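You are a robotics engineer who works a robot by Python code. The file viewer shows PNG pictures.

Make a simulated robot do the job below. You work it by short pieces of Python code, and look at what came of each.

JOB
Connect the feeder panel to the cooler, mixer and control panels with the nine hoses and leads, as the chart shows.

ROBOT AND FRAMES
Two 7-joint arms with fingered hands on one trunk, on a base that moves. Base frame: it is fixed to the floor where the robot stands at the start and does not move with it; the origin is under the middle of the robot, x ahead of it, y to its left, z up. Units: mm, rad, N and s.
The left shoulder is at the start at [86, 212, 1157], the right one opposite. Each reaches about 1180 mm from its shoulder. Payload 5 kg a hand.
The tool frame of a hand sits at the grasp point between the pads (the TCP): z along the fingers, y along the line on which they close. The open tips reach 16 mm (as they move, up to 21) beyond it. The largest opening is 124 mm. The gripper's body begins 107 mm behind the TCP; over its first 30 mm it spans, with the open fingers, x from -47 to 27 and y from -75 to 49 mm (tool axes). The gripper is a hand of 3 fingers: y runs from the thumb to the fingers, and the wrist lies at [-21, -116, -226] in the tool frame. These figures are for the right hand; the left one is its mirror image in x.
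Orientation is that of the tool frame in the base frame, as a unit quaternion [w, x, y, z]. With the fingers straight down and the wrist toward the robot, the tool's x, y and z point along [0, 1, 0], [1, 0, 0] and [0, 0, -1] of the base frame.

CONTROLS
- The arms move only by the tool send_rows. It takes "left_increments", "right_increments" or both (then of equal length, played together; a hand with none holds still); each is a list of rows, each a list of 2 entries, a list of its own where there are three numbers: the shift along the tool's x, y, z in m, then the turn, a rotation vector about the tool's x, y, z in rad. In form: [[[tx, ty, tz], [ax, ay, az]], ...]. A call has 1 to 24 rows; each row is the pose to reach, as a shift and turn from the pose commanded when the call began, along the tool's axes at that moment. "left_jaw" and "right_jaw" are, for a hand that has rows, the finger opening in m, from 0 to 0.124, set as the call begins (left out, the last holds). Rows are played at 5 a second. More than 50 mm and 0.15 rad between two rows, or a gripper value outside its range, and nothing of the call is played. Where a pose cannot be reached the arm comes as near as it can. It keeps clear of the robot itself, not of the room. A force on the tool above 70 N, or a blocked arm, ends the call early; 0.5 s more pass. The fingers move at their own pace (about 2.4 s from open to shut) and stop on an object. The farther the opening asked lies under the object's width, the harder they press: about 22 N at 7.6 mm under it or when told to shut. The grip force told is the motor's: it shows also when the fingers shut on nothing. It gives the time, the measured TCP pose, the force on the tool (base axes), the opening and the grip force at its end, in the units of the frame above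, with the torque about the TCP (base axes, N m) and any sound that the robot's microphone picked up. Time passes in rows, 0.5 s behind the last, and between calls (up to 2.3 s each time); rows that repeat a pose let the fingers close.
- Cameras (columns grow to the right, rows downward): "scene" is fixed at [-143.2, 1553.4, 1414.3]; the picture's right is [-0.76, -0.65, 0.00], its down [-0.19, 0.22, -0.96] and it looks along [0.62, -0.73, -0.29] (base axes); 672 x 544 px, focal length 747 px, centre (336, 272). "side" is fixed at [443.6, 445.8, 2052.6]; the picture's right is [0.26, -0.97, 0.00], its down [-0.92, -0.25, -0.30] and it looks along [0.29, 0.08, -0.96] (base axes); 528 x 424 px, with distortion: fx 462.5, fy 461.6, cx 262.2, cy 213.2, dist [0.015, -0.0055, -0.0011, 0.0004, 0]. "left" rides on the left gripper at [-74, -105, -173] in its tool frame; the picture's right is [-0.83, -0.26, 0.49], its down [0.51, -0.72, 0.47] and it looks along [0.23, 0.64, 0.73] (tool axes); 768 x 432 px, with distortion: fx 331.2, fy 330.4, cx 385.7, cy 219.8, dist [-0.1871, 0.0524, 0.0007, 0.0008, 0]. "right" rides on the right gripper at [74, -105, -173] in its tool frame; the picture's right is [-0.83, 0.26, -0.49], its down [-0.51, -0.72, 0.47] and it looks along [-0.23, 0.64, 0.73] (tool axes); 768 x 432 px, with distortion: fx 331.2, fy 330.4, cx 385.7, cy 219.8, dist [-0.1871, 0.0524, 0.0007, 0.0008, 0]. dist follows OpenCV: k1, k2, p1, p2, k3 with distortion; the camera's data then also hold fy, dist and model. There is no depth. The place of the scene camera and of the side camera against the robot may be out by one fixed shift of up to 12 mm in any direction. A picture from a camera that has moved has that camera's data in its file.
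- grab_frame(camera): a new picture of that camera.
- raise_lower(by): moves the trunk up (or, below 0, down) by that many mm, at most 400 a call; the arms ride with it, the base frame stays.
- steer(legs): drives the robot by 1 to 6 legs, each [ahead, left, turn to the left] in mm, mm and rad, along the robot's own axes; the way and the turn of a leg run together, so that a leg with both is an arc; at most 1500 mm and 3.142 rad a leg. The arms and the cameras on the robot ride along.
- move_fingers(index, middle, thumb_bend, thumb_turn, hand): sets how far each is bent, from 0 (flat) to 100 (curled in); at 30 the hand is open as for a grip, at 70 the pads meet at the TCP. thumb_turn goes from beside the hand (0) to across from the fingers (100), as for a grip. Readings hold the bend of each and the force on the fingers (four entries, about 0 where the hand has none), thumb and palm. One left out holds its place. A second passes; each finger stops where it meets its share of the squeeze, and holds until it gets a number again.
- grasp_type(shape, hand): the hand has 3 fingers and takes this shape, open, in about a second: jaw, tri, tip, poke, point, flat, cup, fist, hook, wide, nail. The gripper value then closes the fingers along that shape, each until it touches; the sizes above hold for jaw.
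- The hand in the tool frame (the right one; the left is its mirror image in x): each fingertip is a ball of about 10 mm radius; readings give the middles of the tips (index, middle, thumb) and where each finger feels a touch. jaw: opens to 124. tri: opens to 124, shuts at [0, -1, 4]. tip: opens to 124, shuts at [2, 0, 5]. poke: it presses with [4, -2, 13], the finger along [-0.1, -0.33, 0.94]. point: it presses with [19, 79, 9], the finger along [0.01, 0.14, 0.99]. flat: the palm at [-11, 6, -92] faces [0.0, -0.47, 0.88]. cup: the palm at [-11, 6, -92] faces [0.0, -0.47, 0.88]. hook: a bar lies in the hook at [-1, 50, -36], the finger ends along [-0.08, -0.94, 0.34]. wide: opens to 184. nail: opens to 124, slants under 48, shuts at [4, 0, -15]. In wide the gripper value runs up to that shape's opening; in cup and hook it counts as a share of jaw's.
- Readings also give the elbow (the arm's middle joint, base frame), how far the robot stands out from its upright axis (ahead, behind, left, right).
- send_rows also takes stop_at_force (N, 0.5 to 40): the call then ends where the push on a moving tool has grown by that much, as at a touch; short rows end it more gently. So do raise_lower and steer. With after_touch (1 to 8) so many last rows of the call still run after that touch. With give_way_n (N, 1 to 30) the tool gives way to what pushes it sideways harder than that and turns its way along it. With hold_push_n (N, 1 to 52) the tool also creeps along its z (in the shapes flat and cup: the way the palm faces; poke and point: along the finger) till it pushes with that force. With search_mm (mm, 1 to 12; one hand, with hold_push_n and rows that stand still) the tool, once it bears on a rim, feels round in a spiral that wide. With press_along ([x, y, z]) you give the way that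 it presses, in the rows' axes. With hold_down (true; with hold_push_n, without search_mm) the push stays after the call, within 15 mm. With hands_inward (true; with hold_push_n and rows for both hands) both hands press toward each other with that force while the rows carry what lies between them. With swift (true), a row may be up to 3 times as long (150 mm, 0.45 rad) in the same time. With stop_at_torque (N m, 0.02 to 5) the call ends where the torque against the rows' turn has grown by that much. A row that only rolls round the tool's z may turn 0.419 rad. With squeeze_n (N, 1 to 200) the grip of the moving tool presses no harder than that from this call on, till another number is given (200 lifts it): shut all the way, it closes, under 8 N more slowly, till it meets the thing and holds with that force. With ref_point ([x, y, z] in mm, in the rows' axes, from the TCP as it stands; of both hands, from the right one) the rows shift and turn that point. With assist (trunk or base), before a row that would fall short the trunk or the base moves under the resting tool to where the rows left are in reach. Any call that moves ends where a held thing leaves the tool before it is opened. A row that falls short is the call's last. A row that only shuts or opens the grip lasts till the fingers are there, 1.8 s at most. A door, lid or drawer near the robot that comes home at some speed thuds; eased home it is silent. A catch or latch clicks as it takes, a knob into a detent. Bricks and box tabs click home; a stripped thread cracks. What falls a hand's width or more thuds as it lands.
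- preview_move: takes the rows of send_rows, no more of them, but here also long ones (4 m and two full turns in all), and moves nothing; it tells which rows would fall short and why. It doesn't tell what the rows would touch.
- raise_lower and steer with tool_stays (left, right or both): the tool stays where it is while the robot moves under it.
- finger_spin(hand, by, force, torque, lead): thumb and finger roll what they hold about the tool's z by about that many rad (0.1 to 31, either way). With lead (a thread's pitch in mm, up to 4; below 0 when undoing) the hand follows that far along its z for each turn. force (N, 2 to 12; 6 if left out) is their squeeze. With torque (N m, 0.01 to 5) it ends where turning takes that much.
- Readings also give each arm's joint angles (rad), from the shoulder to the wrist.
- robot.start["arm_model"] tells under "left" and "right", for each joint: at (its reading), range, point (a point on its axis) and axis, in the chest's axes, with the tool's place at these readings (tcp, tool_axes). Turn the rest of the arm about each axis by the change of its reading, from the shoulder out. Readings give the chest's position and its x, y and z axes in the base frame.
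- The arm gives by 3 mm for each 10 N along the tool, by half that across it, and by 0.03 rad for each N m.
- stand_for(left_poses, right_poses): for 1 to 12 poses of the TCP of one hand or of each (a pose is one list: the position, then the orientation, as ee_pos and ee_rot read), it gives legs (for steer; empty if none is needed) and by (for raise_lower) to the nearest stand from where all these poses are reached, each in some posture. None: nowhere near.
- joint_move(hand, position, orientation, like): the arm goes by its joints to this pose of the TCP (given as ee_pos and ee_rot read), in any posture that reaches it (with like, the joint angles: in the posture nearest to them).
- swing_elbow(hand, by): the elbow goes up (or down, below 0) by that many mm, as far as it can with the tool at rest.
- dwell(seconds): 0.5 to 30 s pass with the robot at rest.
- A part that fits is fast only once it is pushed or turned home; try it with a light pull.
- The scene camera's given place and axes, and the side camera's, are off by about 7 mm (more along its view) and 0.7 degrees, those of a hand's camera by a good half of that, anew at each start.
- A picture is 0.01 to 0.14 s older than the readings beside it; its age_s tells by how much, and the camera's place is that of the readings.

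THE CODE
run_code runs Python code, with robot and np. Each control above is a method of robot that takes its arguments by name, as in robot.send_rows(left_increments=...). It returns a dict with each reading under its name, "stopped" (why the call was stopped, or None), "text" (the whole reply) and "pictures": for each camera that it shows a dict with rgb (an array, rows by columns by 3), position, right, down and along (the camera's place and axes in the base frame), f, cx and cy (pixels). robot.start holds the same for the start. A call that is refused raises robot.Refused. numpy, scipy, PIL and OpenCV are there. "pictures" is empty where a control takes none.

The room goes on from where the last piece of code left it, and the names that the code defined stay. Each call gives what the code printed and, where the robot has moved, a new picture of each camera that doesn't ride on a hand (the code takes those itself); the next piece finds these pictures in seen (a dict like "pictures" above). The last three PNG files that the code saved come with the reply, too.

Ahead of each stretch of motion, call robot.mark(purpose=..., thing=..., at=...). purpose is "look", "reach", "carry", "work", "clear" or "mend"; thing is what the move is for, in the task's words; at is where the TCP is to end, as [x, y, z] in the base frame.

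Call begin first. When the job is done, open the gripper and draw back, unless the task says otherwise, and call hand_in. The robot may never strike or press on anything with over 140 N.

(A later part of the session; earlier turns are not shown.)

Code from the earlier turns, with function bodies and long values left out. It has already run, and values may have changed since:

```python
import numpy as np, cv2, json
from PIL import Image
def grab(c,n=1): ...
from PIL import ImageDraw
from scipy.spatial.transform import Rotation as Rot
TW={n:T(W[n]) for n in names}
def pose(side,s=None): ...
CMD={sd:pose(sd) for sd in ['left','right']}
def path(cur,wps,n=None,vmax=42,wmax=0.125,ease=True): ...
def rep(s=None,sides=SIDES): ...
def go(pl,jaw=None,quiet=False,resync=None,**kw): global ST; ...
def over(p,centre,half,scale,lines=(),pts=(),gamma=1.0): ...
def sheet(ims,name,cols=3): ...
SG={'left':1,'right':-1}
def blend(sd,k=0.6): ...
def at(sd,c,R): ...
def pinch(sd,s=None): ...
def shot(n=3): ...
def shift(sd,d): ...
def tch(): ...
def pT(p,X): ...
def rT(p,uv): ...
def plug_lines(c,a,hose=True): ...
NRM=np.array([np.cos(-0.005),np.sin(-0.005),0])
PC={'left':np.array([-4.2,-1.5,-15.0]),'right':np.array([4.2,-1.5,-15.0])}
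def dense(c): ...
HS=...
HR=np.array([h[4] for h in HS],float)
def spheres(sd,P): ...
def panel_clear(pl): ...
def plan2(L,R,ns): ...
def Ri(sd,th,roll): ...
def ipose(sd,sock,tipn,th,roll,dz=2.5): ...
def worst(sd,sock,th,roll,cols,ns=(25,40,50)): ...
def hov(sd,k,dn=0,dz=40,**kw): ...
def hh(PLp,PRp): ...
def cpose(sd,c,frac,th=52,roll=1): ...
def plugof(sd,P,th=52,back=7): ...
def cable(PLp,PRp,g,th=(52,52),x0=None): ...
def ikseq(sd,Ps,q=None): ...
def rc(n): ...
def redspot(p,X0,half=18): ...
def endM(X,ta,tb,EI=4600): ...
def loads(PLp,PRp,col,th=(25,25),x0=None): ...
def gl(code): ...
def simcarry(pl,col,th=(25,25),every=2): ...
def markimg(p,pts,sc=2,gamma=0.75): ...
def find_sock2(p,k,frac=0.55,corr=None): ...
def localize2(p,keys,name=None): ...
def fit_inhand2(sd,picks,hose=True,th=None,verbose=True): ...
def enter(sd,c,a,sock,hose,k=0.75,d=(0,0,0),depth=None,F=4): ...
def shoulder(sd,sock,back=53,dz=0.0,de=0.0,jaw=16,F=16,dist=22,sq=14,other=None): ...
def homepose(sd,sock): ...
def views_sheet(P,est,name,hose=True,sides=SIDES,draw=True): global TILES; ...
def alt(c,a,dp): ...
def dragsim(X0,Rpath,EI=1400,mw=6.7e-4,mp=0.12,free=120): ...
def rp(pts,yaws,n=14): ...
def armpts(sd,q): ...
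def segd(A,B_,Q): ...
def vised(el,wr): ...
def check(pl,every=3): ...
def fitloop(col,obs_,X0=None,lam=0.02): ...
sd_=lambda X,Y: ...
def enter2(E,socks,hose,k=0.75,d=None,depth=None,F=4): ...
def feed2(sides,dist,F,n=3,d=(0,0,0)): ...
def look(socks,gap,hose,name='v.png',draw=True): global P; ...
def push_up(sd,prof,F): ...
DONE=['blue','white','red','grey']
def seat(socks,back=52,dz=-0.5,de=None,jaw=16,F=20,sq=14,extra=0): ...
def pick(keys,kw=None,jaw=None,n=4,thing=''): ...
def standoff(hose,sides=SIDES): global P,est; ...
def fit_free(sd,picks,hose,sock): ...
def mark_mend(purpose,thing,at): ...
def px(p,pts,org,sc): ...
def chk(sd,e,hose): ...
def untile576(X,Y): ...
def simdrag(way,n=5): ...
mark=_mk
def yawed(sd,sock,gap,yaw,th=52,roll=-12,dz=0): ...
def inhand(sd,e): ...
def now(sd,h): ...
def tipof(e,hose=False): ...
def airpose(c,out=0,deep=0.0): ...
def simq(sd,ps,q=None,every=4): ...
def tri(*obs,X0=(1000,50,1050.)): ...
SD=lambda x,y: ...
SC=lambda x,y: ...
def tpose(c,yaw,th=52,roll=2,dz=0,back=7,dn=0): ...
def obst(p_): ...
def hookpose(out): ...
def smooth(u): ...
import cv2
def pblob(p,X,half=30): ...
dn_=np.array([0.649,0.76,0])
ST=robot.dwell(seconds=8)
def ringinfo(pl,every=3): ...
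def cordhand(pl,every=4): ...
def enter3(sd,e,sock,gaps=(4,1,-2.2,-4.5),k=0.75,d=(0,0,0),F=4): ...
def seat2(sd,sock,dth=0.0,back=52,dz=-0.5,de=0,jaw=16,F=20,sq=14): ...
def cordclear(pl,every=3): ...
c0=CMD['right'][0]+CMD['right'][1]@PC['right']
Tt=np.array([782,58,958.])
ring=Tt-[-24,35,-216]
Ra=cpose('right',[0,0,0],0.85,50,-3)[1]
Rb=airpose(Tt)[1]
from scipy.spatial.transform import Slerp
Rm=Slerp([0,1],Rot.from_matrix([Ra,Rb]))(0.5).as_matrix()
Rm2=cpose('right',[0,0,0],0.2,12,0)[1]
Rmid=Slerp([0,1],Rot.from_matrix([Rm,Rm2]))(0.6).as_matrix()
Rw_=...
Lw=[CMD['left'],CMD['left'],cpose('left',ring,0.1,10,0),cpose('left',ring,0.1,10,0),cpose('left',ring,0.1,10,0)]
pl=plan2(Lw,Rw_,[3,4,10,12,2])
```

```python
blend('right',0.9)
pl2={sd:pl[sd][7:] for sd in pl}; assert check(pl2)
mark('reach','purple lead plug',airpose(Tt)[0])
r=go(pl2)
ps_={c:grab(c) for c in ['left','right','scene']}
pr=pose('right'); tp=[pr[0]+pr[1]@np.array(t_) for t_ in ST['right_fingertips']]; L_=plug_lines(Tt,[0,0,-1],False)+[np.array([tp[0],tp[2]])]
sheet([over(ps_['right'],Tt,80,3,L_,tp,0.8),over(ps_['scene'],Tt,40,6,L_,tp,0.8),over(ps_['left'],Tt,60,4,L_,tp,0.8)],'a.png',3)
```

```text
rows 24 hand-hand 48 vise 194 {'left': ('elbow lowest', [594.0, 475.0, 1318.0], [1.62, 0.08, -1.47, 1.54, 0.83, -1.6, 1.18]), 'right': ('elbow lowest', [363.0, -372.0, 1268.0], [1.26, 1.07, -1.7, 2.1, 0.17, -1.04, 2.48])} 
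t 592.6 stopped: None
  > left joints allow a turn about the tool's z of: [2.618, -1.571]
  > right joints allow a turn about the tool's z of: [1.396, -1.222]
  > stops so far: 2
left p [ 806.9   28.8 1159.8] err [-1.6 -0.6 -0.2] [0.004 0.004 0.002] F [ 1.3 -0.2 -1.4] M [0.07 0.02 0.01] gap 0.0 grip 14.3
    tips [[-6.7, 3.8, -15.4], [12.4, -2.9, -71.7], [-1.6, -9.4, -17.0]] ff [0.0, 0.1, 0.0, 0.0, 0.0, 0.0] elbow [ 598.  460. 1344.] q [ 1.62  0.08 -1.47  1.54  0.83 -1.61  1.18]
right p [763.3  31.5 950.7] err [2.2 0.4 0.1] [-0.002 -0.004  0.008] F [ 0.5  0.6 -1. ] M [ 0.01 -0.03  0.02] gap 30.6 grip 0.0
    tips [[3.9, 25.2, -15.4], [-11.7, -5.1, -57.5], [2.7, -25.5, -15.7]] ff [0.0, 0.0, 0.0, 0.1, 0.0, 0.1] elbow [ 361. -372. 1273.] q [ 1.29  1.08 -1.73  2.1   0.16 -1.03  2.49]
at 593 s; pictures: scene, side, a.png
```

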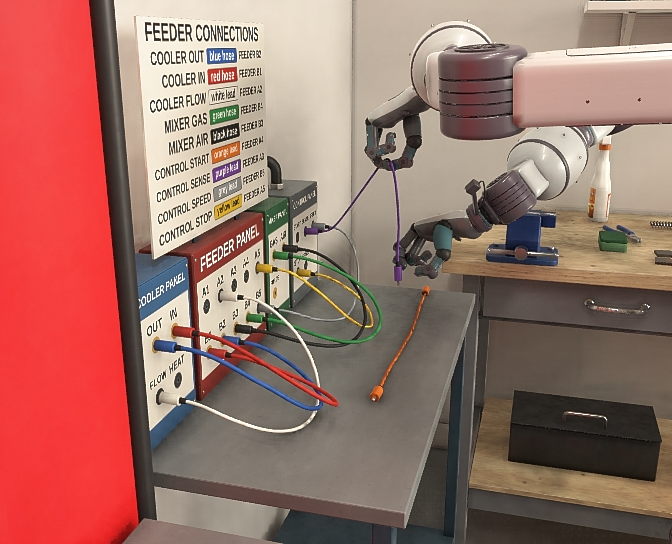

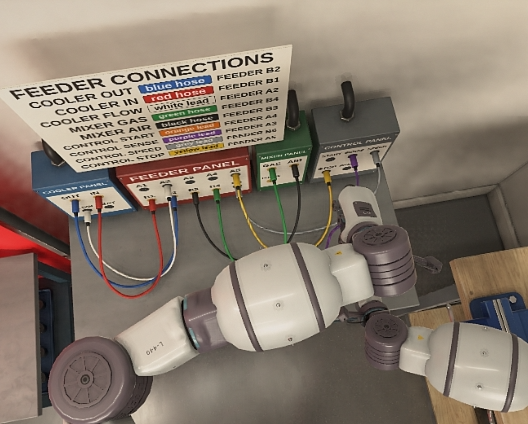

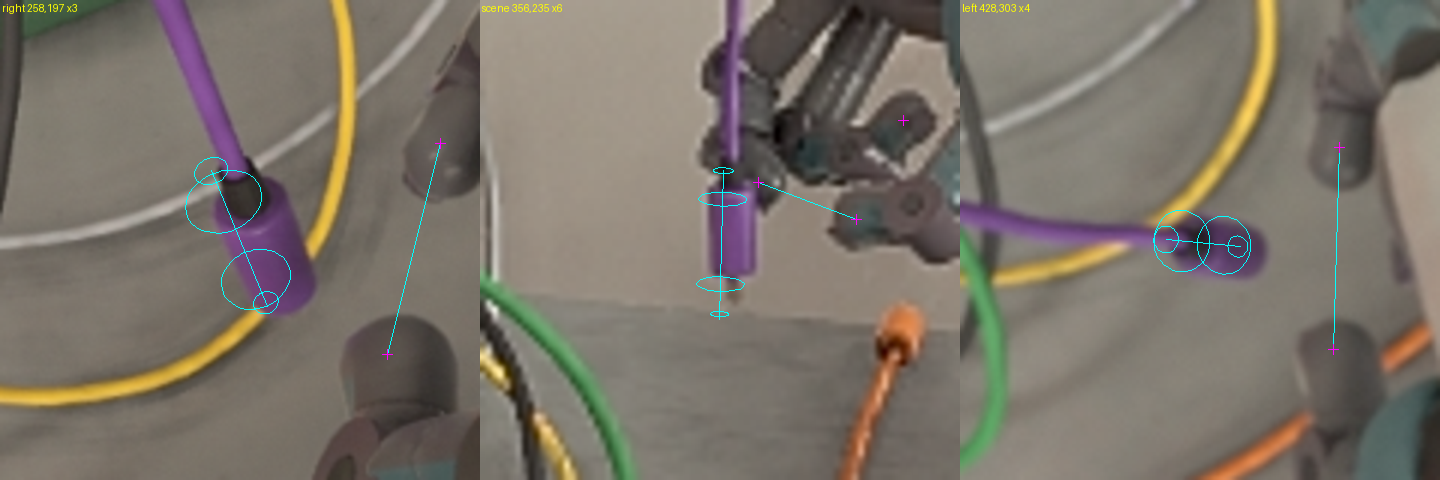

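```python
ST=robot.dwell(seconds=10); rep(sides=['left'])
def airsheet(c,half=(60,30,48),sc=(4,8,5)):
    global ps_,TL
    ps_={k:grab(k) for k in ['right','left','scene']}
    pr=pose('right'); tp=[pr[0]+pr[1]@np.array(t_) for t_ in ST['right_fingertips']]; L_=plug_lines(c,[0,0,-1],False)+[np.array([tp[0],tp[2]])]
    TL=[]; ims=[]
    for k,h_,s_ in zip(['right','scene','left'],half,sc):
        uv=pT(ps_[k],np.array(c,float)); TL.append((ps_[k],int(round(uv[0]))-h_,int(round(uv[1]))-h_,s_)); ims.append(over(ps_[k],c,h_,s_,L_,tp,0.8))
    sheet(ims,'a.png',3); print('line centre',((tp[0]+tp[2])/2).round(1))
def ut(X,Y):
    p,x0,y0,s_=TL[int(X//480)]; return p,np.array([(X%480)/s_+x0-0.5,Y/s_+y0-0.5])
airsheet(Tt+[-5,-3,2])
```

```text
t 602.7 stopped: None
  > stops so far: 2
left p [ 806.7   28.7 1159.9] err [-1.8 -0.8 -0.1] [0.004 0.004 0.002] F [ 0.4  0.7 -0.8] M [-0.    0.04  0.03] gap 0.0 grip 14.1
    tips [[-6.7, 3.8, -15.4], [12.4, -2.9, -71.7], [-1.6, -9.4, -17.0]] ff [0.0, 0.1, 0.1, 0.0, 0.0, 0.1] elbow [ 598.  460. 1344.] q [ 1.62  0.08 -1.47  1.54  0.83 -1.61  1.18]
line centre [758.3  26.2 965.1]
at 603 s; pictures: scene, side, a.png
```

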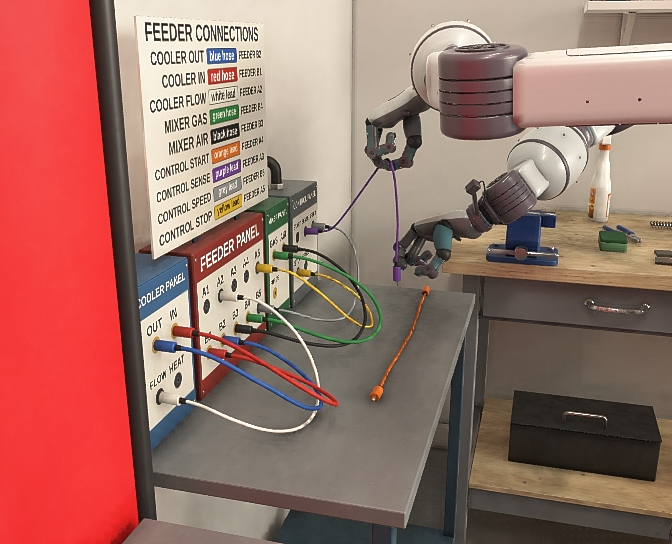

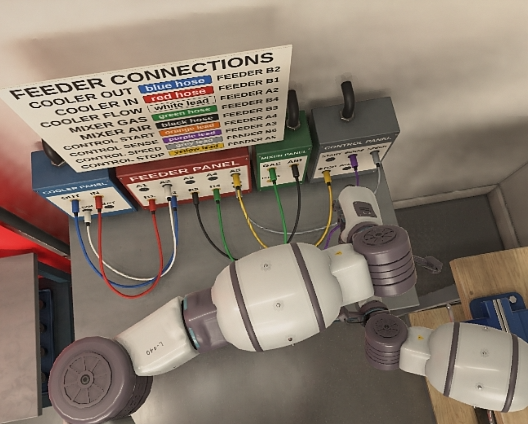

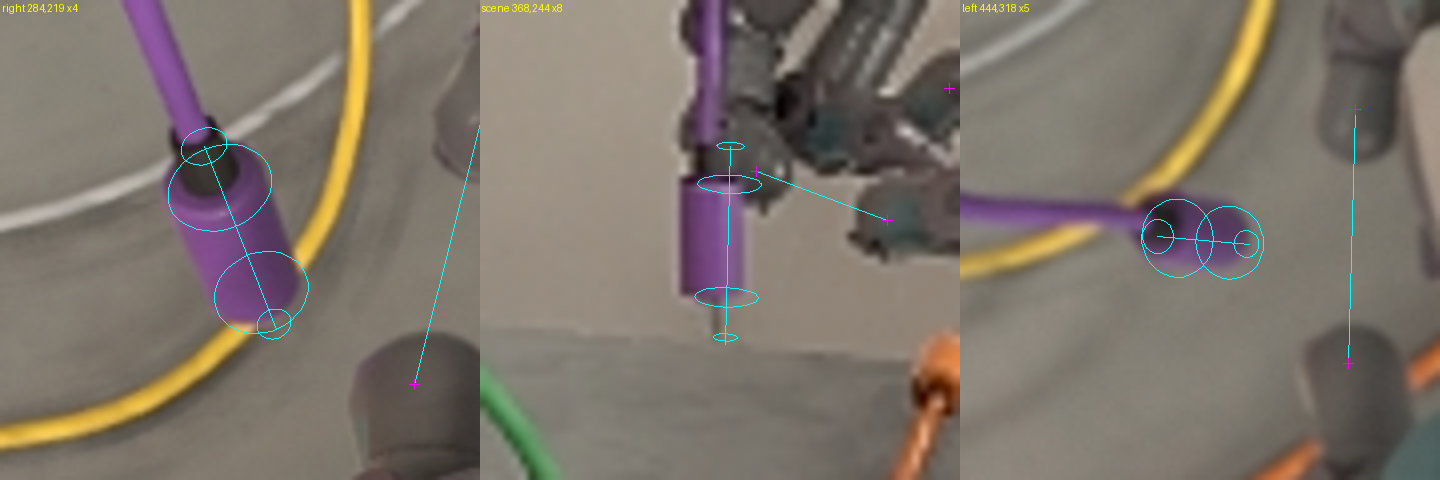

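```python
rear,res=tri(ut(212,187),ut(1168,214),X0=Tt+[0,0,15]); print(rear,res)
print(tri(ut(212,187),ut(1168,214),ut(710+8,182),X0=Tt+[0,0,15]))
U=rear-[0,0,15]; er=pose('right')[0]-CMD['right'][0]
tg=airpose(U,deep=0.5); tg=(tg[0]-er,tg[1])
pl={'right':path(CMD['right'],[tg],5)}; assert check(pl)
mark('reach','purple lead plug',tg[0])
go(pl,jaw=25)
airsheet(U,(48,24,40),(5,10,6))
```

```text
[784.1  55.9 967.2] [-0.3 -0.1  0.4 -0. ]
(array([781.3,  55.6, 971.4]), array([ 0.1, -1.2,  0.5,  1.8, -0.8,  1.9]))
rows 5 hand-hand 90 vise 202 {'right': ('elbow lowest', [396.0, -348.0, 1262.0], [1.3, 0.99, -1.72, 2.04, 0.18, -1.06, 2.49])} 
t 604.1 stopped: None
  > right joints allow a turn about the tool's z of: [1.222, -1.222]
  > stops so far: 2
right p [786.6  58.8 946.9] err [-0.2 -0.   2.3] [-0.002 -0.004  0.008] F [-0.1 -0.7  0.1] M [ 0.   -0.01  0.03] gap 25.3 grip 0.0
    tips [[4.5, 22.7, -14.7], [-12.5, -3.5, -56.8], [2.7, -23.0, -16.3]] ff [0.0, 0.0, 0.0, 0.0, 0.0, 0.1] elbow [ 394. -349. 1261.] q [ 1.29  1.   -1.7   2.04  0.18 -1.05  2.48]
line centre [782.1  53.7 961.3]
at 604 s; pictures: scene, side, a.png
```

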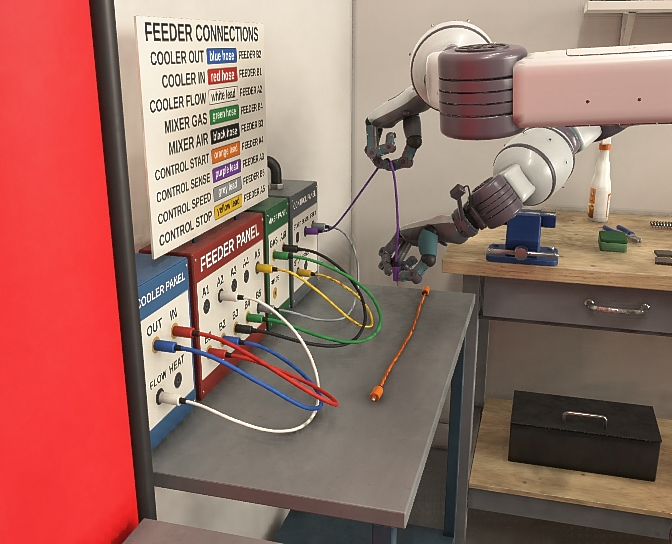

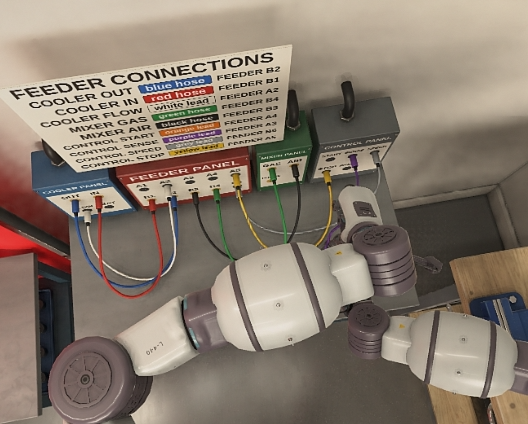

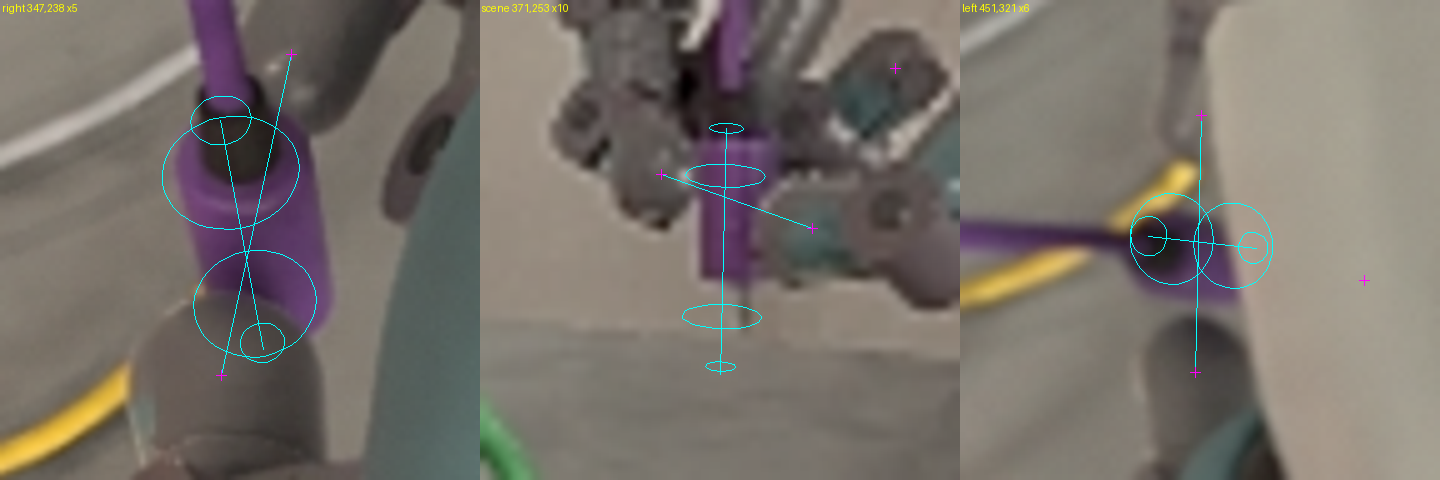

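```python
go({'right':[shift('right',[0,0,3]),shift('right',[0,0,5])]},quiet=True)
ST=robot.dwell(seconds=4)
airsheet(U+[-2,-2,7],(48,24,40),(5,10,6))
```

```text
line centre [782.7  53.5 965.7]
at 609 s; pictures: scene, side, a.png
```

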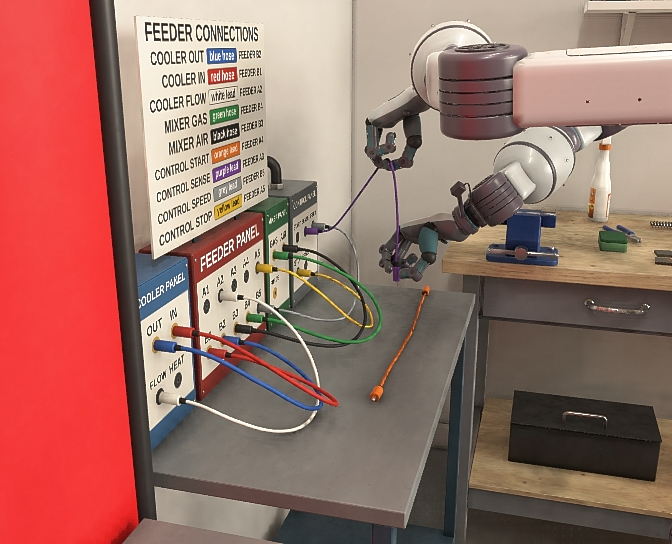

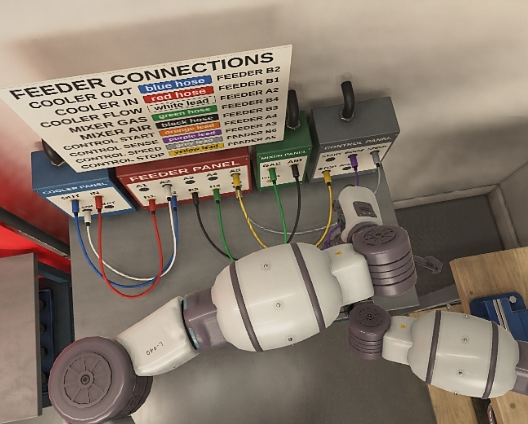

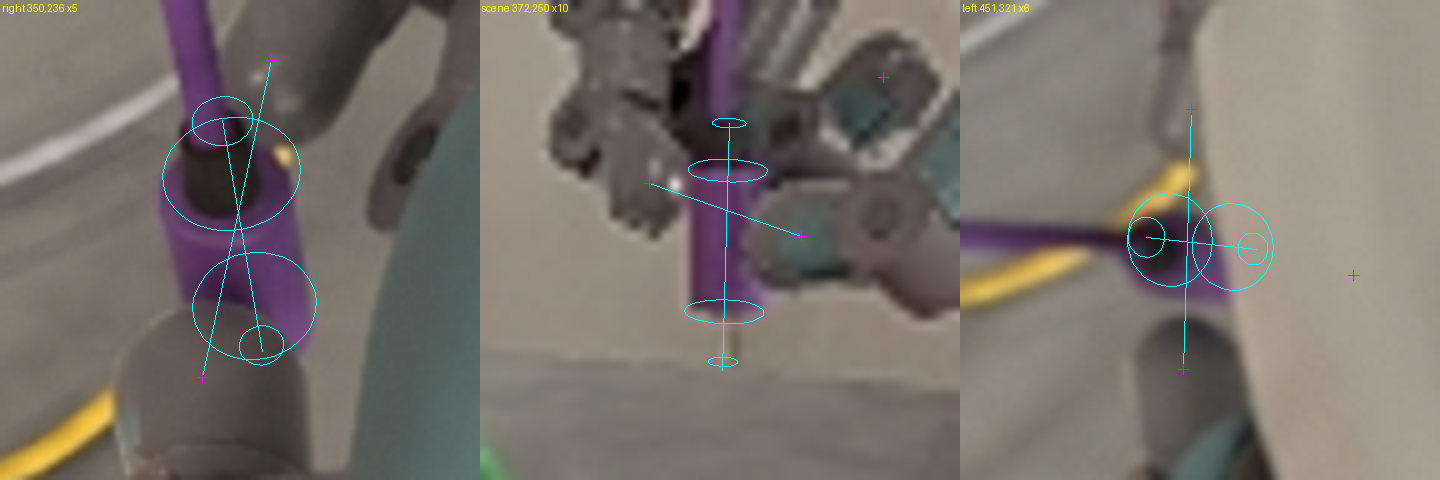

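```python
go({'right':[shift('right',dn_*0.6)]*3},jaw=0,squeeze_n=14); tch()
tc=np.array([ST['right_touch'][0],ST['right_touch'][2]]).mean(0)-np.array([ST['right_fingertips'][0],ST['right_fingertips'][2]]).mean(0); print('dn,a offsets',tc@[0.788,0,0.616],tc@[-0.616,0,0.788])
airsheet(U+[-2,-2,7],(48,24,40),(5,10,6))
for th_,ro in [(52,2),(52,5),(58,0),(58,4),(45,3),(40,0)]: print(th_,ro,worst('right','A3',th_,ro,DONE))
```

```text
t 610.7 stopped: None
  > right joints allow a turn about the tool's z of: [1.222, -1.222]
  > stops so far: 2
right p [788.   58.7 950.8] err [ 0.8 -0.5  1.2] [-0.002 -0.004  0.008] F [ 0.6 -0.8  0.6] M [-0.   -0.01  0.01] gap 9.7 grip 14.3
    tips [[5.9, 12.8, -14.9], [-12.5, -5.5, -67.9], [1.6, -17.7, -16.5]] ff [11.0, 0.0, 0.0, 0.0, 10.9, 0.0] elbow [ 397. -350. 1263.] q [ 1.29  1.   -1.7   2.04  0.19 -1.06  2.47]
touch None [[3.6, 6.2, -12.2], None, [1.2, -8.3, -14.9]]
dn,a offsets 0.26059999999999905 2.525799999999999
line centre [781.7  55.1 965.5]
52 2 {'white': (-1, 'iDIP', 22)}
52 5 {'white': (-2, 'iDIP', 22)}
58 0 {'white': (0, 'iDIP', 22)}
58 4 {'white': (-2, 'iDIP', 22)}
45 3 {'white': (-1, 'iDIP', 22)}
40 0 {'white': (0, 'iDIP', 22)}
at 611 s; pictures: scene, side, a.png
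```

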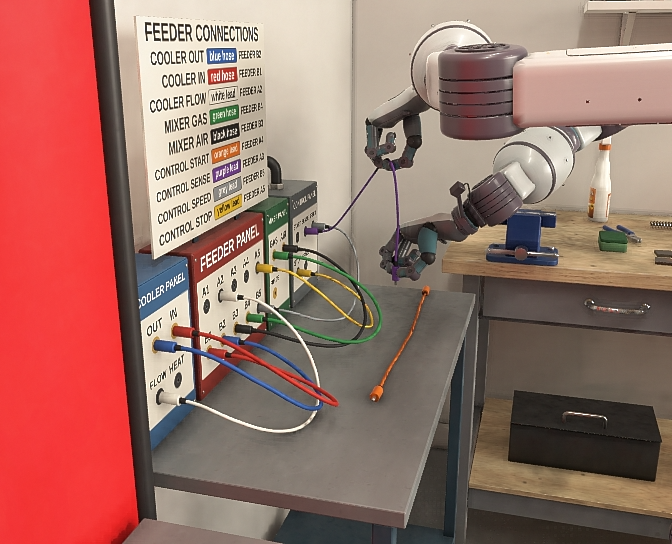

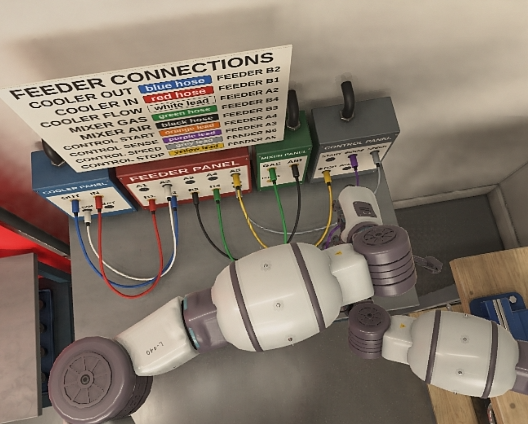

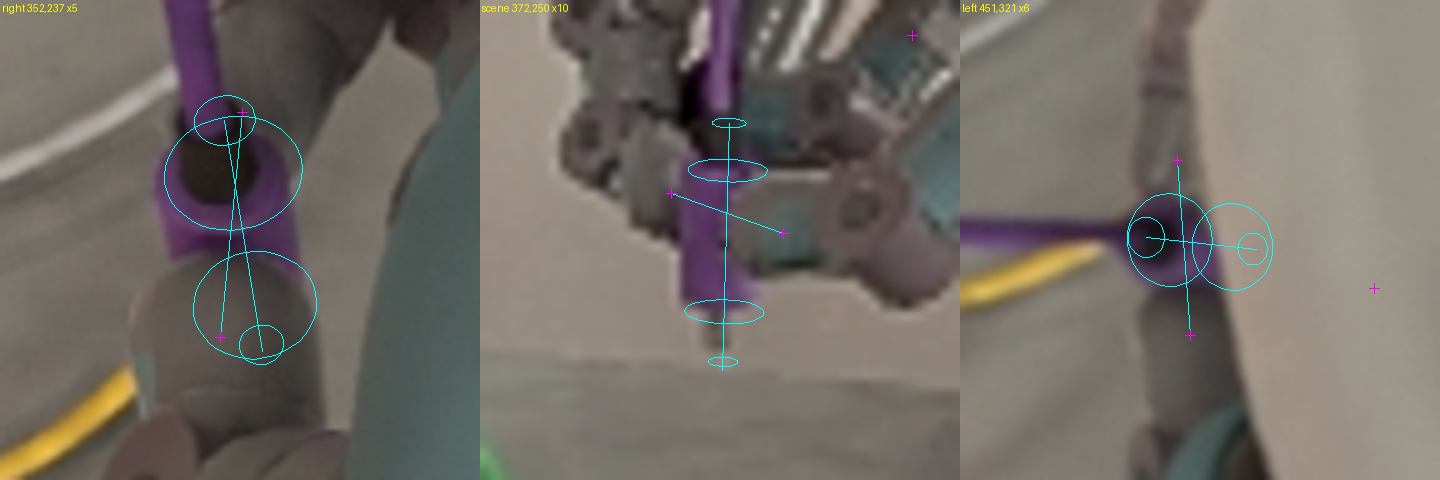

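```python
from scipy.optimize import minimize
OBS=np.vstack([dense(c)[0] for c in ['green','black','yellow','grey','white']]); OBR=np.concatenate([dense(c)[1] for c in ['green','black','yellow','grey','white']])
def rodc(pa,ta,pb,tb,x0,Sp,Sr,g=6e-7,L=497.,N=40,it=400):
    h=L/N
    def E(v):
        X=np.vstack([pa,v.reshape(-1,3),pb]); e=np.diff(X,axis=0); l=np.linalg.norm(e,axis=1); t=e/l[:,None]
        tt=np.vstack([ta,t,-tb]); d=np.diff(tt,axis=0); wgt=np.r_[2,np.ones(N-1),2]/h
        pen=np.minimum(X[:,2]-853,0); pn=np.maximum(X[:,0]-1012,0)
        D=X[:,None]-Sp[None]; dd=np.linalg.norm(D,axis=2); ov=np.minimum(dd-Sr[None]-6,0); ov[:2]=0; ov[-2:]=0
        en=0.5*(wgt*(d**2).sum(1)).sum()+g*h*X[:,2].sum()+0.5*4e-3*((l-h)**2).sum()+0.5*1e-4*((pen**2).sum()+(pn**2).sum()+(ov**2).sum())+0.5*2e-9*((X-x0)**2).sum()
        gt=(wgt[:,None]*d)[:-1]-(wgt[:,None]*d)[1:]
        ge=(gt-t*(gt*t).sum(1)[:,None])/l[:,None]+4e-3*(l-h)[:,None]*t
        G_=np.zeros_like(X); G_[1:]+=ge; G_[:-1]-=ge; G_[:,2]+=g*h+1e-4*pen; G_[:,0]+=1e-4*pn; G_+=1e-4*((ov/dd)[:,:,None]*D).sum(1)+2e-9*(X-x0)
        return en*1e3,G_[1:-1].ravel()*1e3
    v=minimize(E,x0[1:-1].ravel(),jac=True,method='L-BFGS-B',options=dict(maxiter=it,maxfun=2*it,ftol=1e-13,gtol=1e-8)).x
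    return np.vstack([pa,v.reshape(-1,3),pb])
def resamp(Pn,N=40):
    Pn=np.array(Pn,float); s=np.r_[0,np.cumsum(np.linalg.norm(np.diff(Pn,axis=0),axis=1))]; u=np.linspace(0,s[-1],N+1); return np.stack([np.interp(u,s,Pn[:,k]) for k in range(3)],1)
def cordsim(ps,X,every=2,sd='right',fixed='SENSE'):
    out=[]
    for i,p_ in enumerate(ps):
        c,a=plugof(sd,p_); Sp=np.vstack([spheres(sd,p_),OBS]); Sr=np.r_[HR,OBR]
        for _ in range(3 if i else 8):
            X=rodc(TW[fixed]-NRM*40,-NRM,c-25*a,-a,X,Sp,Sr)
        e=X[-2]-X[-1]; e/=np.linalg.norm(e); k=(e+a)*2/(497/40)*1400; R_=p_[1]; dnv=R_@np.array([-SG[sd]*0.788,0,0.616])
        d=np.linalg.norm(X[3:-3,None]-Sp[None,:len(HR)],axis=2)-HR; j=np.unravel_index(d.argmin(),d.shape)
        if i%every==0 or i==len(ps)-1: print(i,c.round(),'bend dn,y',round(k@dnv),round(k@R_[:,1]),'near',round(d.min()),HS[j[1]][0],'mid',X[20].round(),'low',X[X[:,2].argmin()].round())
        out.append(X)
    return out
c,a=plugof('right',CMD['right']); Xr=resamp([TW['SENSE']-NRM*40,TW['SENSE']-NRM*70,pinch('left'),c+[0,0,195],c-25*a])
A3s=ipose('right','A3',56,52,3)
W1=[cpose('right',[790,120,1040],0.2,12,0),cpose('right',[860,240,1075],0.75,46,0),(ipose('right','A3',92,52,3)[0]+[0,-15,25],A3s[1]),A3s]
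pl=plan2(None,W1,[12,10,4,3]); XS=cordsim(pl['right'],Xr)
import matplotlib; matplotlib.use('Agg'); import matplotlib.pyplot as plt
def plotX(XS,name='a.png',ev=4):
    f,ax=plt.subplots(1,2,figsize=(14,6))
    for X in XS[::ev]+[XS[-1]]: ax[0].plot(-X[:,1],X[:,0]); ax[1].plot(-X[:,1],X[:,2])
    ax[0].plot(-OBS[:,1],OBS[:,0],'k.',ms=1); ax[1].plot(-OBS[:,1],OBS[:,2],'k.',ms=1); ax[0].axis('equal'); ax[1].axis('equal'); f.savefig(name,dpi=80); plt.close(f)
plotX(XS)
```

```text
right max step 33.0 0.134
0 [784.  59. 965.] bend dn,y -15 0 near 5 palm mid [ 751.  -98. 1017.] low [ 846. -105.  974.]
2 [786.  64. 980.] bend dn,y -14 2 near 5 palm mid [ 760.  -82. 1051.] low [867. -95. 988.]
4 [787.  72. 993.] bend dn,y -12 3 near 5 palm mid [ 771.  -59. 1080.] low [902. -82. 997.]
6 [ 788.   83. 1006.] bend dn,y -10 4 near 5 palm mid [ 785.  -32. 1102.] low [ 938.  -75. 1001.]
8 [ 789.   96. 1018.] bend dn,y -9 4 near 5 palm mid [ 799.   -4. 1116.] low [ 975.  -74. 1002.]
10 [ 790.  110. 1029.] bend dn,y -8 3 near 5 palm mid [ 813.   25. 1123.] low [ 975.  -74. 1002.]
12 [ 793.  124. 1039.] bend dn,y -7 2 near 4 palm mid [ 828.   54. 1124.] low [ 975.  -74. 1002.]
14 [ 801.  143. 1049.] bend dn,y -16 2 near 2 palm mid [ 841.   80. 1125.] low [ 975.  -74. 1002.]
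16 [ 816.  166. 1059.] bend dn,y -27 -1 near 4 tmeta mid [ 802.   46. 1100.] low [ 975.  -74. 1002.]
18 [ 834.  193. 1067.] bend dn,y -33 -1 near 4 tmeta mid [ 815.   63. 1099.] low [ 975.  -74. 1002.]
20 [ 855.  222. 1071.] bend dn,y -39 -2 near 3 tmeta mid [ 829.   78. 1094.] low [ 975.  -74. 1002.]
22 [ 880.  257. 1066.] bend dn,y -49 -20 near 1 tmeta mid [ 830.   80. 1069.] low [ 927.  -64. 1001.]
24 [ 916.  303. 1039.] bend dn,y 17 -27 near 42 tmeta mid [836. 109. 961.] low [843.  85. 960.]
26 [ 946.  324. 1018.] bend dn,y 13 -29 near 39 tmeta mid [850. 118. 965.] low [852. 106. 964.]
28 [ 968.  331. 1002.] bend dn,y 9 -27 near 37 tmeta mid [859. 125. 971.] low [858. 137. 971.]
Traceback (most recent call last):
  File "code308", line 34, in <module>
    import matplotlib; matplotlib.use('Agg'); import matplotlib.pyplot as plt
    ^^^^^^^^^^^^^^^^^
ModuleNotFoundError: No module named 'matplotlib'
at 611 s; pictures: none, as the robot has not moved
```

```python
def plotX(XS,name='a.png',ev=4,ps=None):
    im=Image.new('RGB',(1400,600),'white'); d=ImageDraw.Draw(im)
    f1=lambda X:[(350-(x[1]-130)*1.2,560-(x[0]-620)*1.2) for x in X]; f2=lambda X:[(1050-(x[1]-130)*1.2,560-(x[2]-850)*1.2) for x in X]
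    for f in (f1,f2):
        for q in f(OBS): d.point(q,fill='black')
    idx=list(range(0,len(XS),ev))+[len(XS)-1]
    for k,i in enumerate(idx):
        col=tuple(int(255*v) for v in __import__('colorsys').hsv_to_rgb(0.8*k/len(idx),1,0.8))
        for f in (f1,f2): q=f(XS[i]); d.line(q,fill=col,width=2); d.text(q[-1],str(i),fill='black')
    im.save(name)
Xr=resamp([TW['SENSE']-NRM*40,TW['SENSE']-NRM*70,[880,60,1070],[865,115,1095],[810,90,1100],c+[0,0,70],c-25*a])
W1=[cpose('right',[790,110,1060],0.0,22,0),cpose('right',[850,230,1110],0.7,52,0),(ipose('right','A3',92,52,3)[0]+[0,-15,35],A3s[1]),A3s]
pl=plan2(None,W1,[11,10,5,3]); XS=cordsim(pl['right'],Xr); plotX(XS)
```

```text
right max step 33.2 0.142
0 [785.  59. 968.] bend dn,y 12 -13 near 45 tmeta mid [895. 133. 999.] low [901.  37. 980.]
2 [786.  64. 988.] bend dn,y 11 -10 near 45 tmeta mid [888. 126. 986.] low [888.  53. 973.]
4 [ 787.   72. 1007.] bend dn,y 10 -7 near 46 tmeta mid [889. 126. 985.] low [887.  53. 974.]
6 [ 788.   82. 1024.] bend dn,y 11 -4 near 47 tmeta mid [884. 126. 982.] low [885.  52. 974.]
8 [ 789.   93. 1040.] bend dn,y 14 0 near 48 iprox mid [871. 126. 975.] low [876.  77. 972.]
10 [ 790.  105. 1054.] bend dn,y 18 5 near 47 iprox mid [866. 126. 973.] low [872.  89. 971.]
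12 [ 794.  121. 1069.] bend dn,y 39 5 near 47 itip mid [832.  99. 940.] low [840.  75. 939.]
14 [ 804.  143. 1083.] bend dn,y 42 -6 near 46 ttip mid [816.  94. 951.] low [827.  72. 950.]
16 [ 819.  169. 1096.] bend dn,y 38 -19 near 44 ttip mid [801.  85. 965.] low [820.  53. 963.]
18 [ 837.  197. 1104.] bend dn,y 33 -23 near 43 ttip mid [799.  85. 975.] low [826.  43. 971.]
20 [ 856.  227. 1108.] bend dn,y 30 -24 near 44 ttip mid [806.  91. 980.] low [837.  37. 975.]
22 [ 884.  266. 1089.] bend dn,y 25 -26 near 44 ttip mid [818. 100. 979.] low [844.  44. 974.]
24 [ 918.  305. 1052.] bend dn,y 18 -27 near 43 tmeta mid [838. 112. 968.] low [849.  76. 966.]
26 [ 945.  324. 1024.] bend dn,y 13 -28 near 40 tmeta mid [852. 119. 967.] low [856.  95. 966.]
28 [ 968.  331. 1002.] bend dn,y 9 -27 near 37 tmeta mid [859. 125. 971.] low [858. 137. 971.]
at 611 s; pictures: a.png
```

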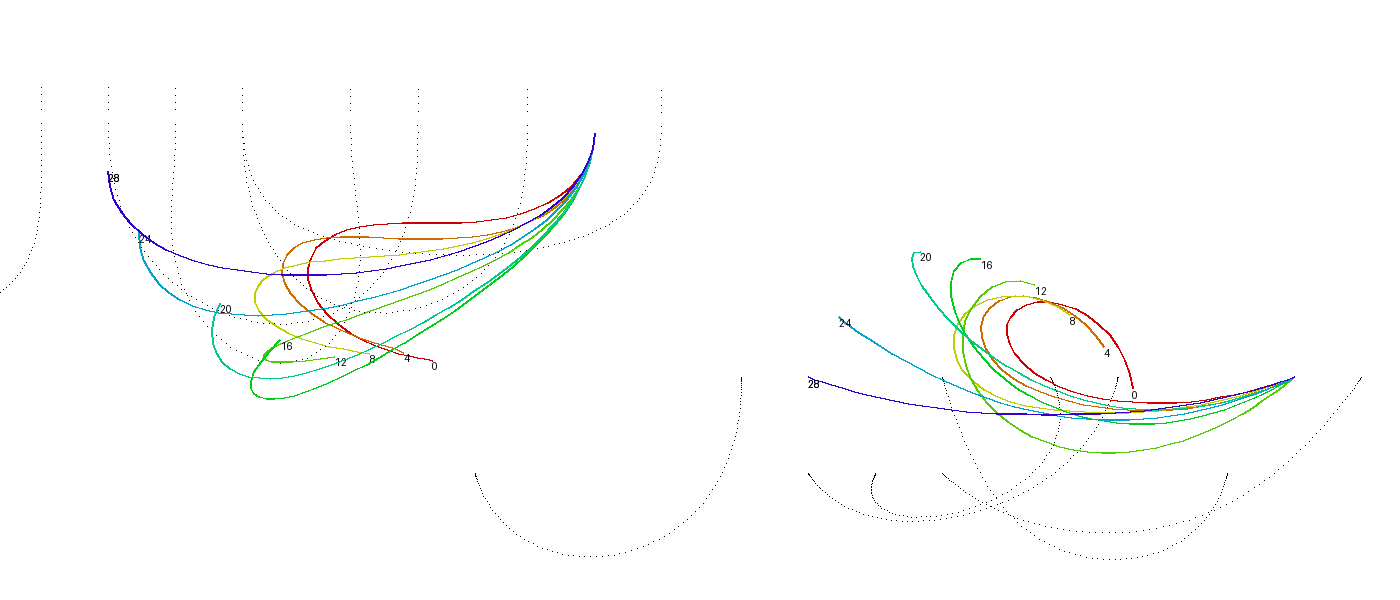

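```python
X0=XS[0]
def cordint(ps,X,sd='right',fixed='SENSE'):
    out=[];Ms=[];near=[]
    for i,p_ in enumerate(ps):
        c,a=plugof(sd,p_); Sp=np.vstack([spheres(sd,p_),OBS]); Sr=np.r_[HR,OBR]
        for _ in range(2): X=rodc(TW[fixed]-NRM*40,-NRM,c-25*a,-a,X,Sp,Sr)
        e=X[-2]-X[-1]; e/=np.linalg.norm(e); k=(e+a)*2/(497/40)*1400; R_=p_[1]; dnv=R_@np.array([-SG[sd]*0.788,0,0.616])
        Ms.append((round(k@dnv),round(k@R_[:,1]))); near.append(round((np.linalg.norm(X[3:-3,None]-Sp[None,:len(HR)],axis=2)-HR).min())); out.append(X)
    Ms=np.array(Ms); print('int',(Ms.sum(0)*0.2).round(),'dn',Ms[::2,0].tolist(),'y',Ms[::2,1].tolist(),'near',min(near)); return out
Rend=A3s[1]; Rg=Slerp([0,1],Rot.from_matrix([CMD['right'][1],Rend]))
pre=(ipose('right','A3',92,52,3)[0]+[0,-15,30],Rend)
for name,W_,ns in [('geo',[at('right',[790,130,1050],Rg(0.45).as_matrix()),at('right',[860,250,1080],Rg(0.87).as_matrix()),pre,A3s],[10,9,4,3]),
                   ('geo far',[at('right',[760,170,1060],Rg(0.45).as_matrix()),at('right',[830,260,1070],Rg(0.87).as_matrix()),pre,A3s],[10,9,4,3]),
                   ('via',[cpose('right',[780,120,1040],0.2,12,0),cpose('right',[850,240,1075],0.75,48,0),pre,A3s],[11,9,4,3]),
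                   ('via low',[cpose('right',[760,110,1010],0.15,22,0),cpose('right',[820,220,1040],0.75,52,0),pre,A3s],[11,9,4,3])]:
    pl=plan2(None,W_,ns); print(name); XS=cordint(pl['right'],X0); print(simq('right',pl['right'],every=0)); panel_clear(pl)
```

```text
right max step 29.6 0.125
geo
int [  64. -134.] dn [14, 18, 25, 34, -11, -2, 6, 12, 15, 17, 18, 16, 11] y [-11, -8, -1, -10, -35, -38, -38, -36, -33, -30, -28, -27, -28] near 10
(array([ 1.746,  0.332, -2.182,  1.415, -0.202, -0.235,  0.973]), np.float64(1.971074761671304e-15), 211)
{'right': {'panel': 44.5, 'table': 112.1, 'post': 348}}
right max step 34.0 0.125
geo far
int [-70.  28.] dn [15, 22, 28, 30, 28, -7, -5, -38, -40, -44, -48, -52, -53] y [-10, 0, 11, 19, 28, 33, 44, -5, -4, -4, -5, -23, -24] near 1
(array([ 1.747,  0.331, -2.184,  1.415, -0.205, -0.235,  0.977]), np.float64(1.845839764303949e-15), 213)
{'right': {'panel': 44.5, 'table': 114.8, 'post': 348}}
right max step 34.1 0.14
via
int [116. -69.] dn [13, 14, 15, 16, 17, 20, 45, 35, 31, 28, 24, 18, 13, 9] y [-12, -7, -3, 3, 9, 15, 0, -25, -28, -27, -26, -27, -28, -27] near 37
(array([ 1.66 ,  0.38 , -2.034,  1.415,  0.12 , -0.23 ,  0.528]), np.float64(1.6174620454154766e-15), 221)
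{'right': {'panel': 44.5, 'table': 112.7, 'post': 348}}
right max step 44.0 0.154
via low
int [100. -59.] dn [12, 13, 12, 13, 13, 14, 17, 41, 32, 28, 24, 17, 13, 9] y [-12, -9, -4, 1, 6, 12, 17, -14, -25, -26, -25, -27, -28, -27] near 37
(array([ 1.689,  0.366, -2.083,  1.415,  0.015, -0.228,  0.673]), np.float64(1.8980810900337014e-15), 223)
{'right': {'panel': 44.5, 'table': 109.1, 'post': 348}}
at 611 s; pictures: none, as the robot has not moved
```

```python
p1=cpose('left',[858,105,1105],0.1,10,0)
pl={'left':path(CMD['left'],[p1],5)}; assert check(pl); panel_clear(pl)
mark('carry','purple lead',p1[0])
go(pl,quiet=True)
pl={'left':[shift('left',[0,0,z_]) for z_ in (0,0,0,2,8,22,45,65)]}; assert check(pl)
mark('clear','purple lead',pl['left'][-1][0])
go(pl,jaw=70); rep(sides=['right']); tch()
sheet([Image.fromarray(grab('left')['rgb']),Image.fromarray(grab('right')['rgb'])],'c.png',1)
```

```text
rows 5 hand-hand 85 vise 1000000000.0 {'left': ('elbow lowest', [589.0, 527.0, 1313.0], [1.55, 0.22, -1.51, 1.53, 0.78, -1.46, 1.11])} 
{'left': {'panel': 91.5, 'table': 245.4, 'post': 607}}
rows 8 hand-hand 108 vise 1000000000.0 {'left': ('elbow lowest', [587.0, 526.0, 1311.0], [1.61, 0.21, -1.46, 1.53, 0.84, -1.52, 1.07])} 
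t 615.7 stopped: None
  > left joints allow a turn about the tool's z of: [2.443, -2.094]
  > stops so far: 2
left p [ 859.6  110.1 1154.8] err [-0.9 -1.3 -1.2] [ 0.001 -0.     0.001] F [ 0.1 -0.3  0.8] M [ 0.   -0.01  0.03] gap 70.6 grip 0.0
    tips [[-0.1, 44.5, 3.6], [13.9, -5.5, -56.6], [0.1, -46.5, 1.4]] ff [0.1, 0.0, 0.0, 0.1, 0.0, 0.1] elbow [ 592.  526. 1348.] q [ 1.62  0.21 -1.47  1.54  0.85 -1.52  1.08]
t 615.7 stopped: None
  > left joints allow a turn about the tool's z of: [2.443, -2.094]
  > stops so far: 2
right p [787.2  58.9 951.3] err [ 0.1 -0.3  1.7] [-0.002 -0.004  0.008] F [ 0.2 -0.5 -0.2] M [ 0.05  0.01 -0.01] gap 9.2 grip 14.2
    tips [[6.2, 13.3, -14.8], [-13.5, -2.9, -71.4], [3.5, -17.1, -16.9]] ff [11.1, 0.1, 0.0, 0.1, 11.3, 0.1] elbow [ 392. -351. 1259.] q [ 1.29  1.   -1.7   2.04  0.19 -1.06  2.47]
touch None [[2.6, 5.9, -11.8], None, [2.6, -9.3, -13.9]]
at 616 s; pictures: scene, side, c.png
```

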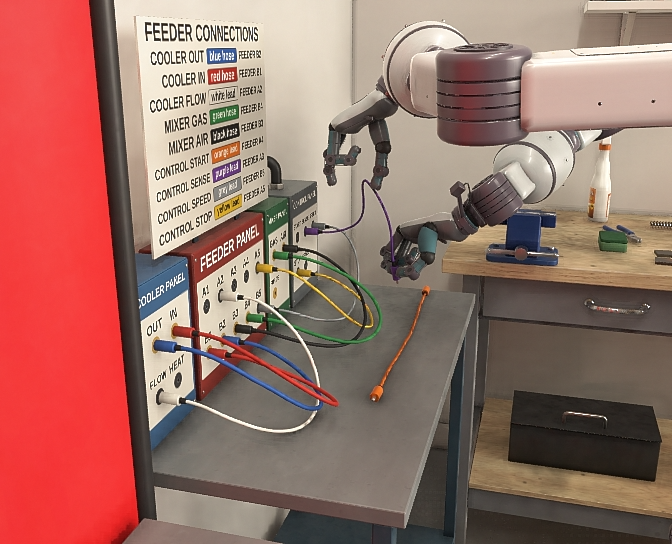

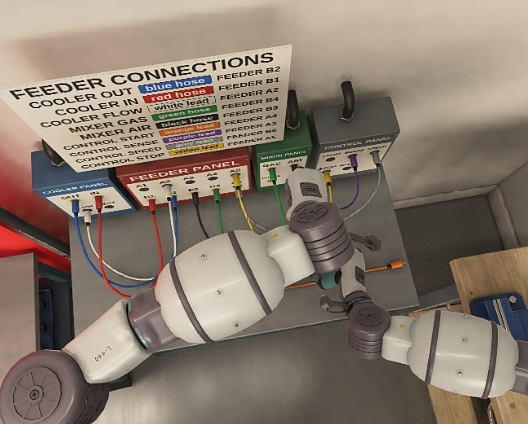

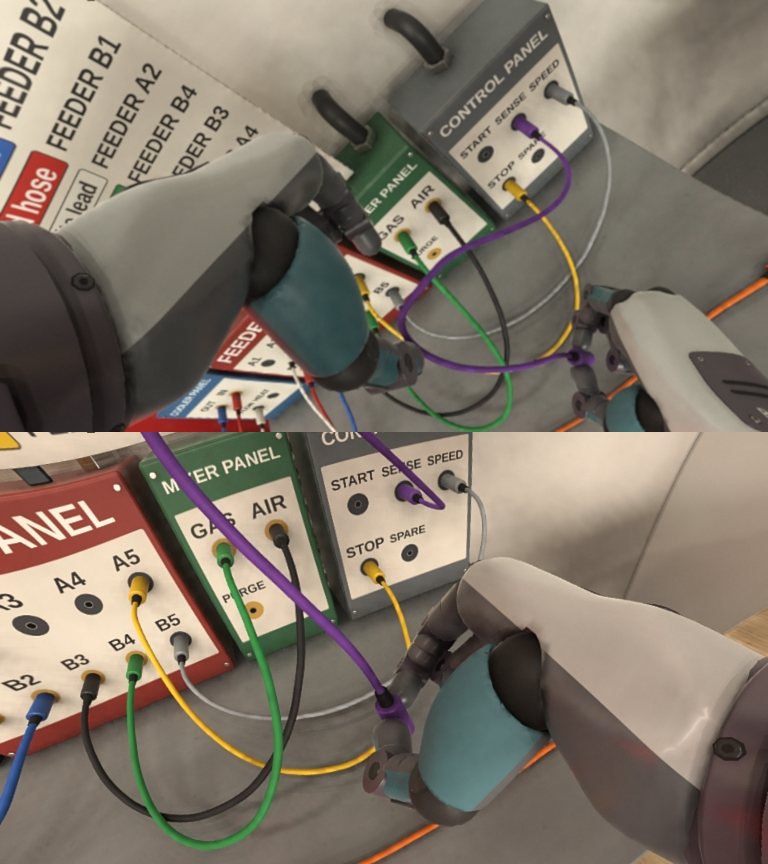

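```python
S=shot(2); pl_=pose('left'); tt=pl_[0]+pl_[1]@np.array(ST['left_fingertips'][2]); print(tt.round())
c,a=plugof('right',pose('right'))
sheet([over(S['scene'],tt,40,6,pts=[tt],gamma=0.8),over(S['left'],tt,80,3,pts=[tt],gamma=0.8),over(S['right'],c,60,4,plug_lines(c,a,False),gamma=0.8),over(S['scene'],c,30,8,plug_lines(c,a,False),gamma=0.8)],'a.png',2)
```

```text
[ 814.  118. 1153.]
at 616 s; pictures: a.png
```

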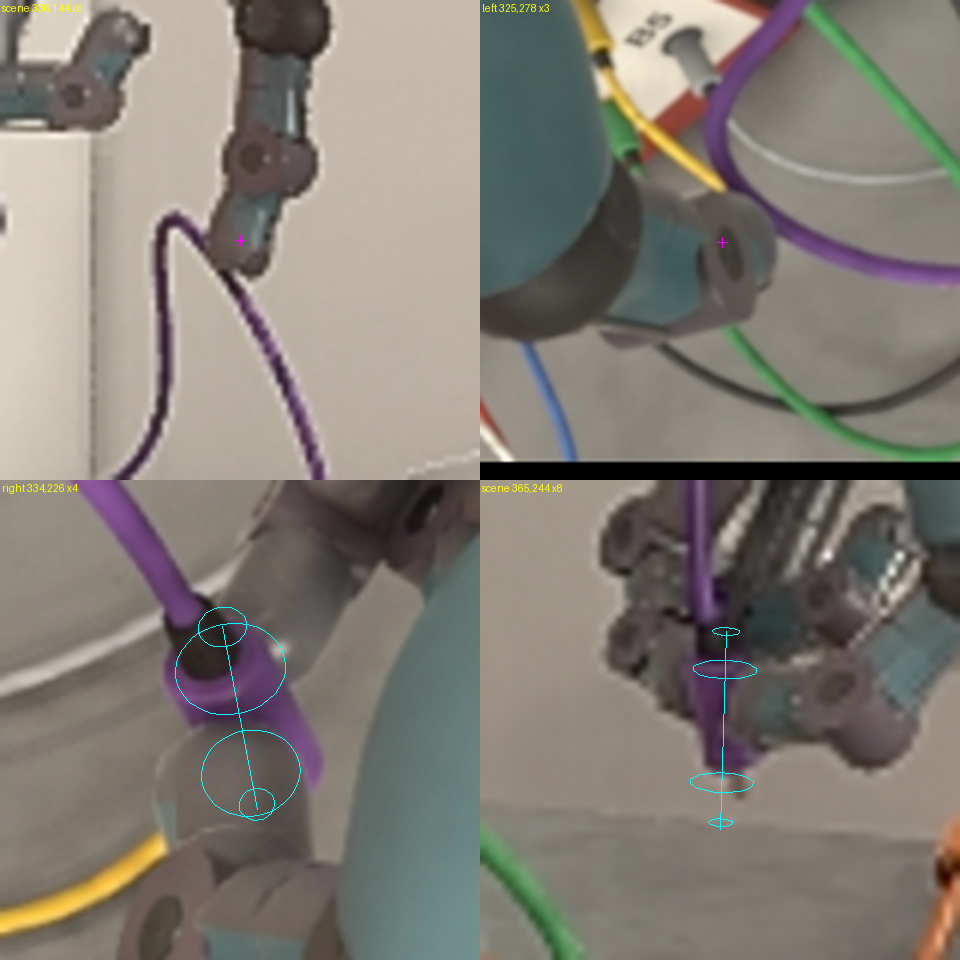

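```python
def pmask(p):
    a=p['rgb'].astype(float); return ((a[...,2]-a[...,1])>10)&((a[...,0]-a[...,1])>8)&(a[...,2]>0.8*a[...,0])
DTs={}
for k in S:
    mk=pmask(S[k]); DTs[k]=cv2.distanceTransform((~mk).astype(np.uint8),cv2.DIST_L2,5)-0.5*cv2.distanceTransform(mk.astype(np.uint8),cv2.DIST_L2,5)
from scipy.ndimage import map_coordinates
def trace(p,uvs,others,rng=(150,520)):
    out=[]
    for uv in uvs:
        C,v=rT(p,np.array(uv,float)); ts=np.arange(*rng,1.); X=C+ts[:,None]*v/np.linalg.norm(v); cost=0
        for k in others:
            q=pT(S[k],X); ins=(q[:,0]>0)&(q[:,1]>0)&(q[:,0]<S[k]['rgb'].shape[1]-1)&(q[:,1]<S[k]['rgb'].shape[0]-1)
            cost=cost+np.where(ins,np.minimum(map_coordinates(DTs[k],[q[:,1],q[:,0]],order=1,mode='nearest'),8),3)
        j=np.argsort(cost)[:1][0]; out.append(X[j]); print(uv,X[j].round(),round(cost[j],1),'thumb',np.linalg.norm(X[j]-tt).round())
    return np.array(out)
Xt=trace(S['left'],[(565,190),(540,214),(490,235),(450,257),(420,285),(404,315),(408,337),(420,350),(445,363),(480,369),(530,364)],['scene','right'])
```

```text
(565, 190) [ 887.  -36. 1039.] -1.8 thumb 205.0
(540, 214) [ 866.   -1. 1078.] -0.3 thumb 150.0
(490, 235) [ 846.   35. 1140.] 2.4 thumb 90.0
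(450, 257) [ 849.   62. 1148.] 2.5 thumb 66.0
(420, 285) [ 845.   86. 1154.] 3.7 thumb 44.0
(404, 315) [ 836.  105. 1155.] 2.3 thumb 26.0
(408, 337) [ 836.  123. 1127.] 2.5 thumb 35.0
(420, 350) [ 819.  114. 1138.] 6.4 thumb 17.0
(445, 363) [ 808.  111. 1122.] -4.2 thumb 32.0
(480, 369) [ 799.  102. 1096.] -3.9 thumb 61.0
(530, 364) [ 791.   82. 1050.] -3.3 thumb 112.0
at 616 s; pictures: none, as the robot has not moved
```

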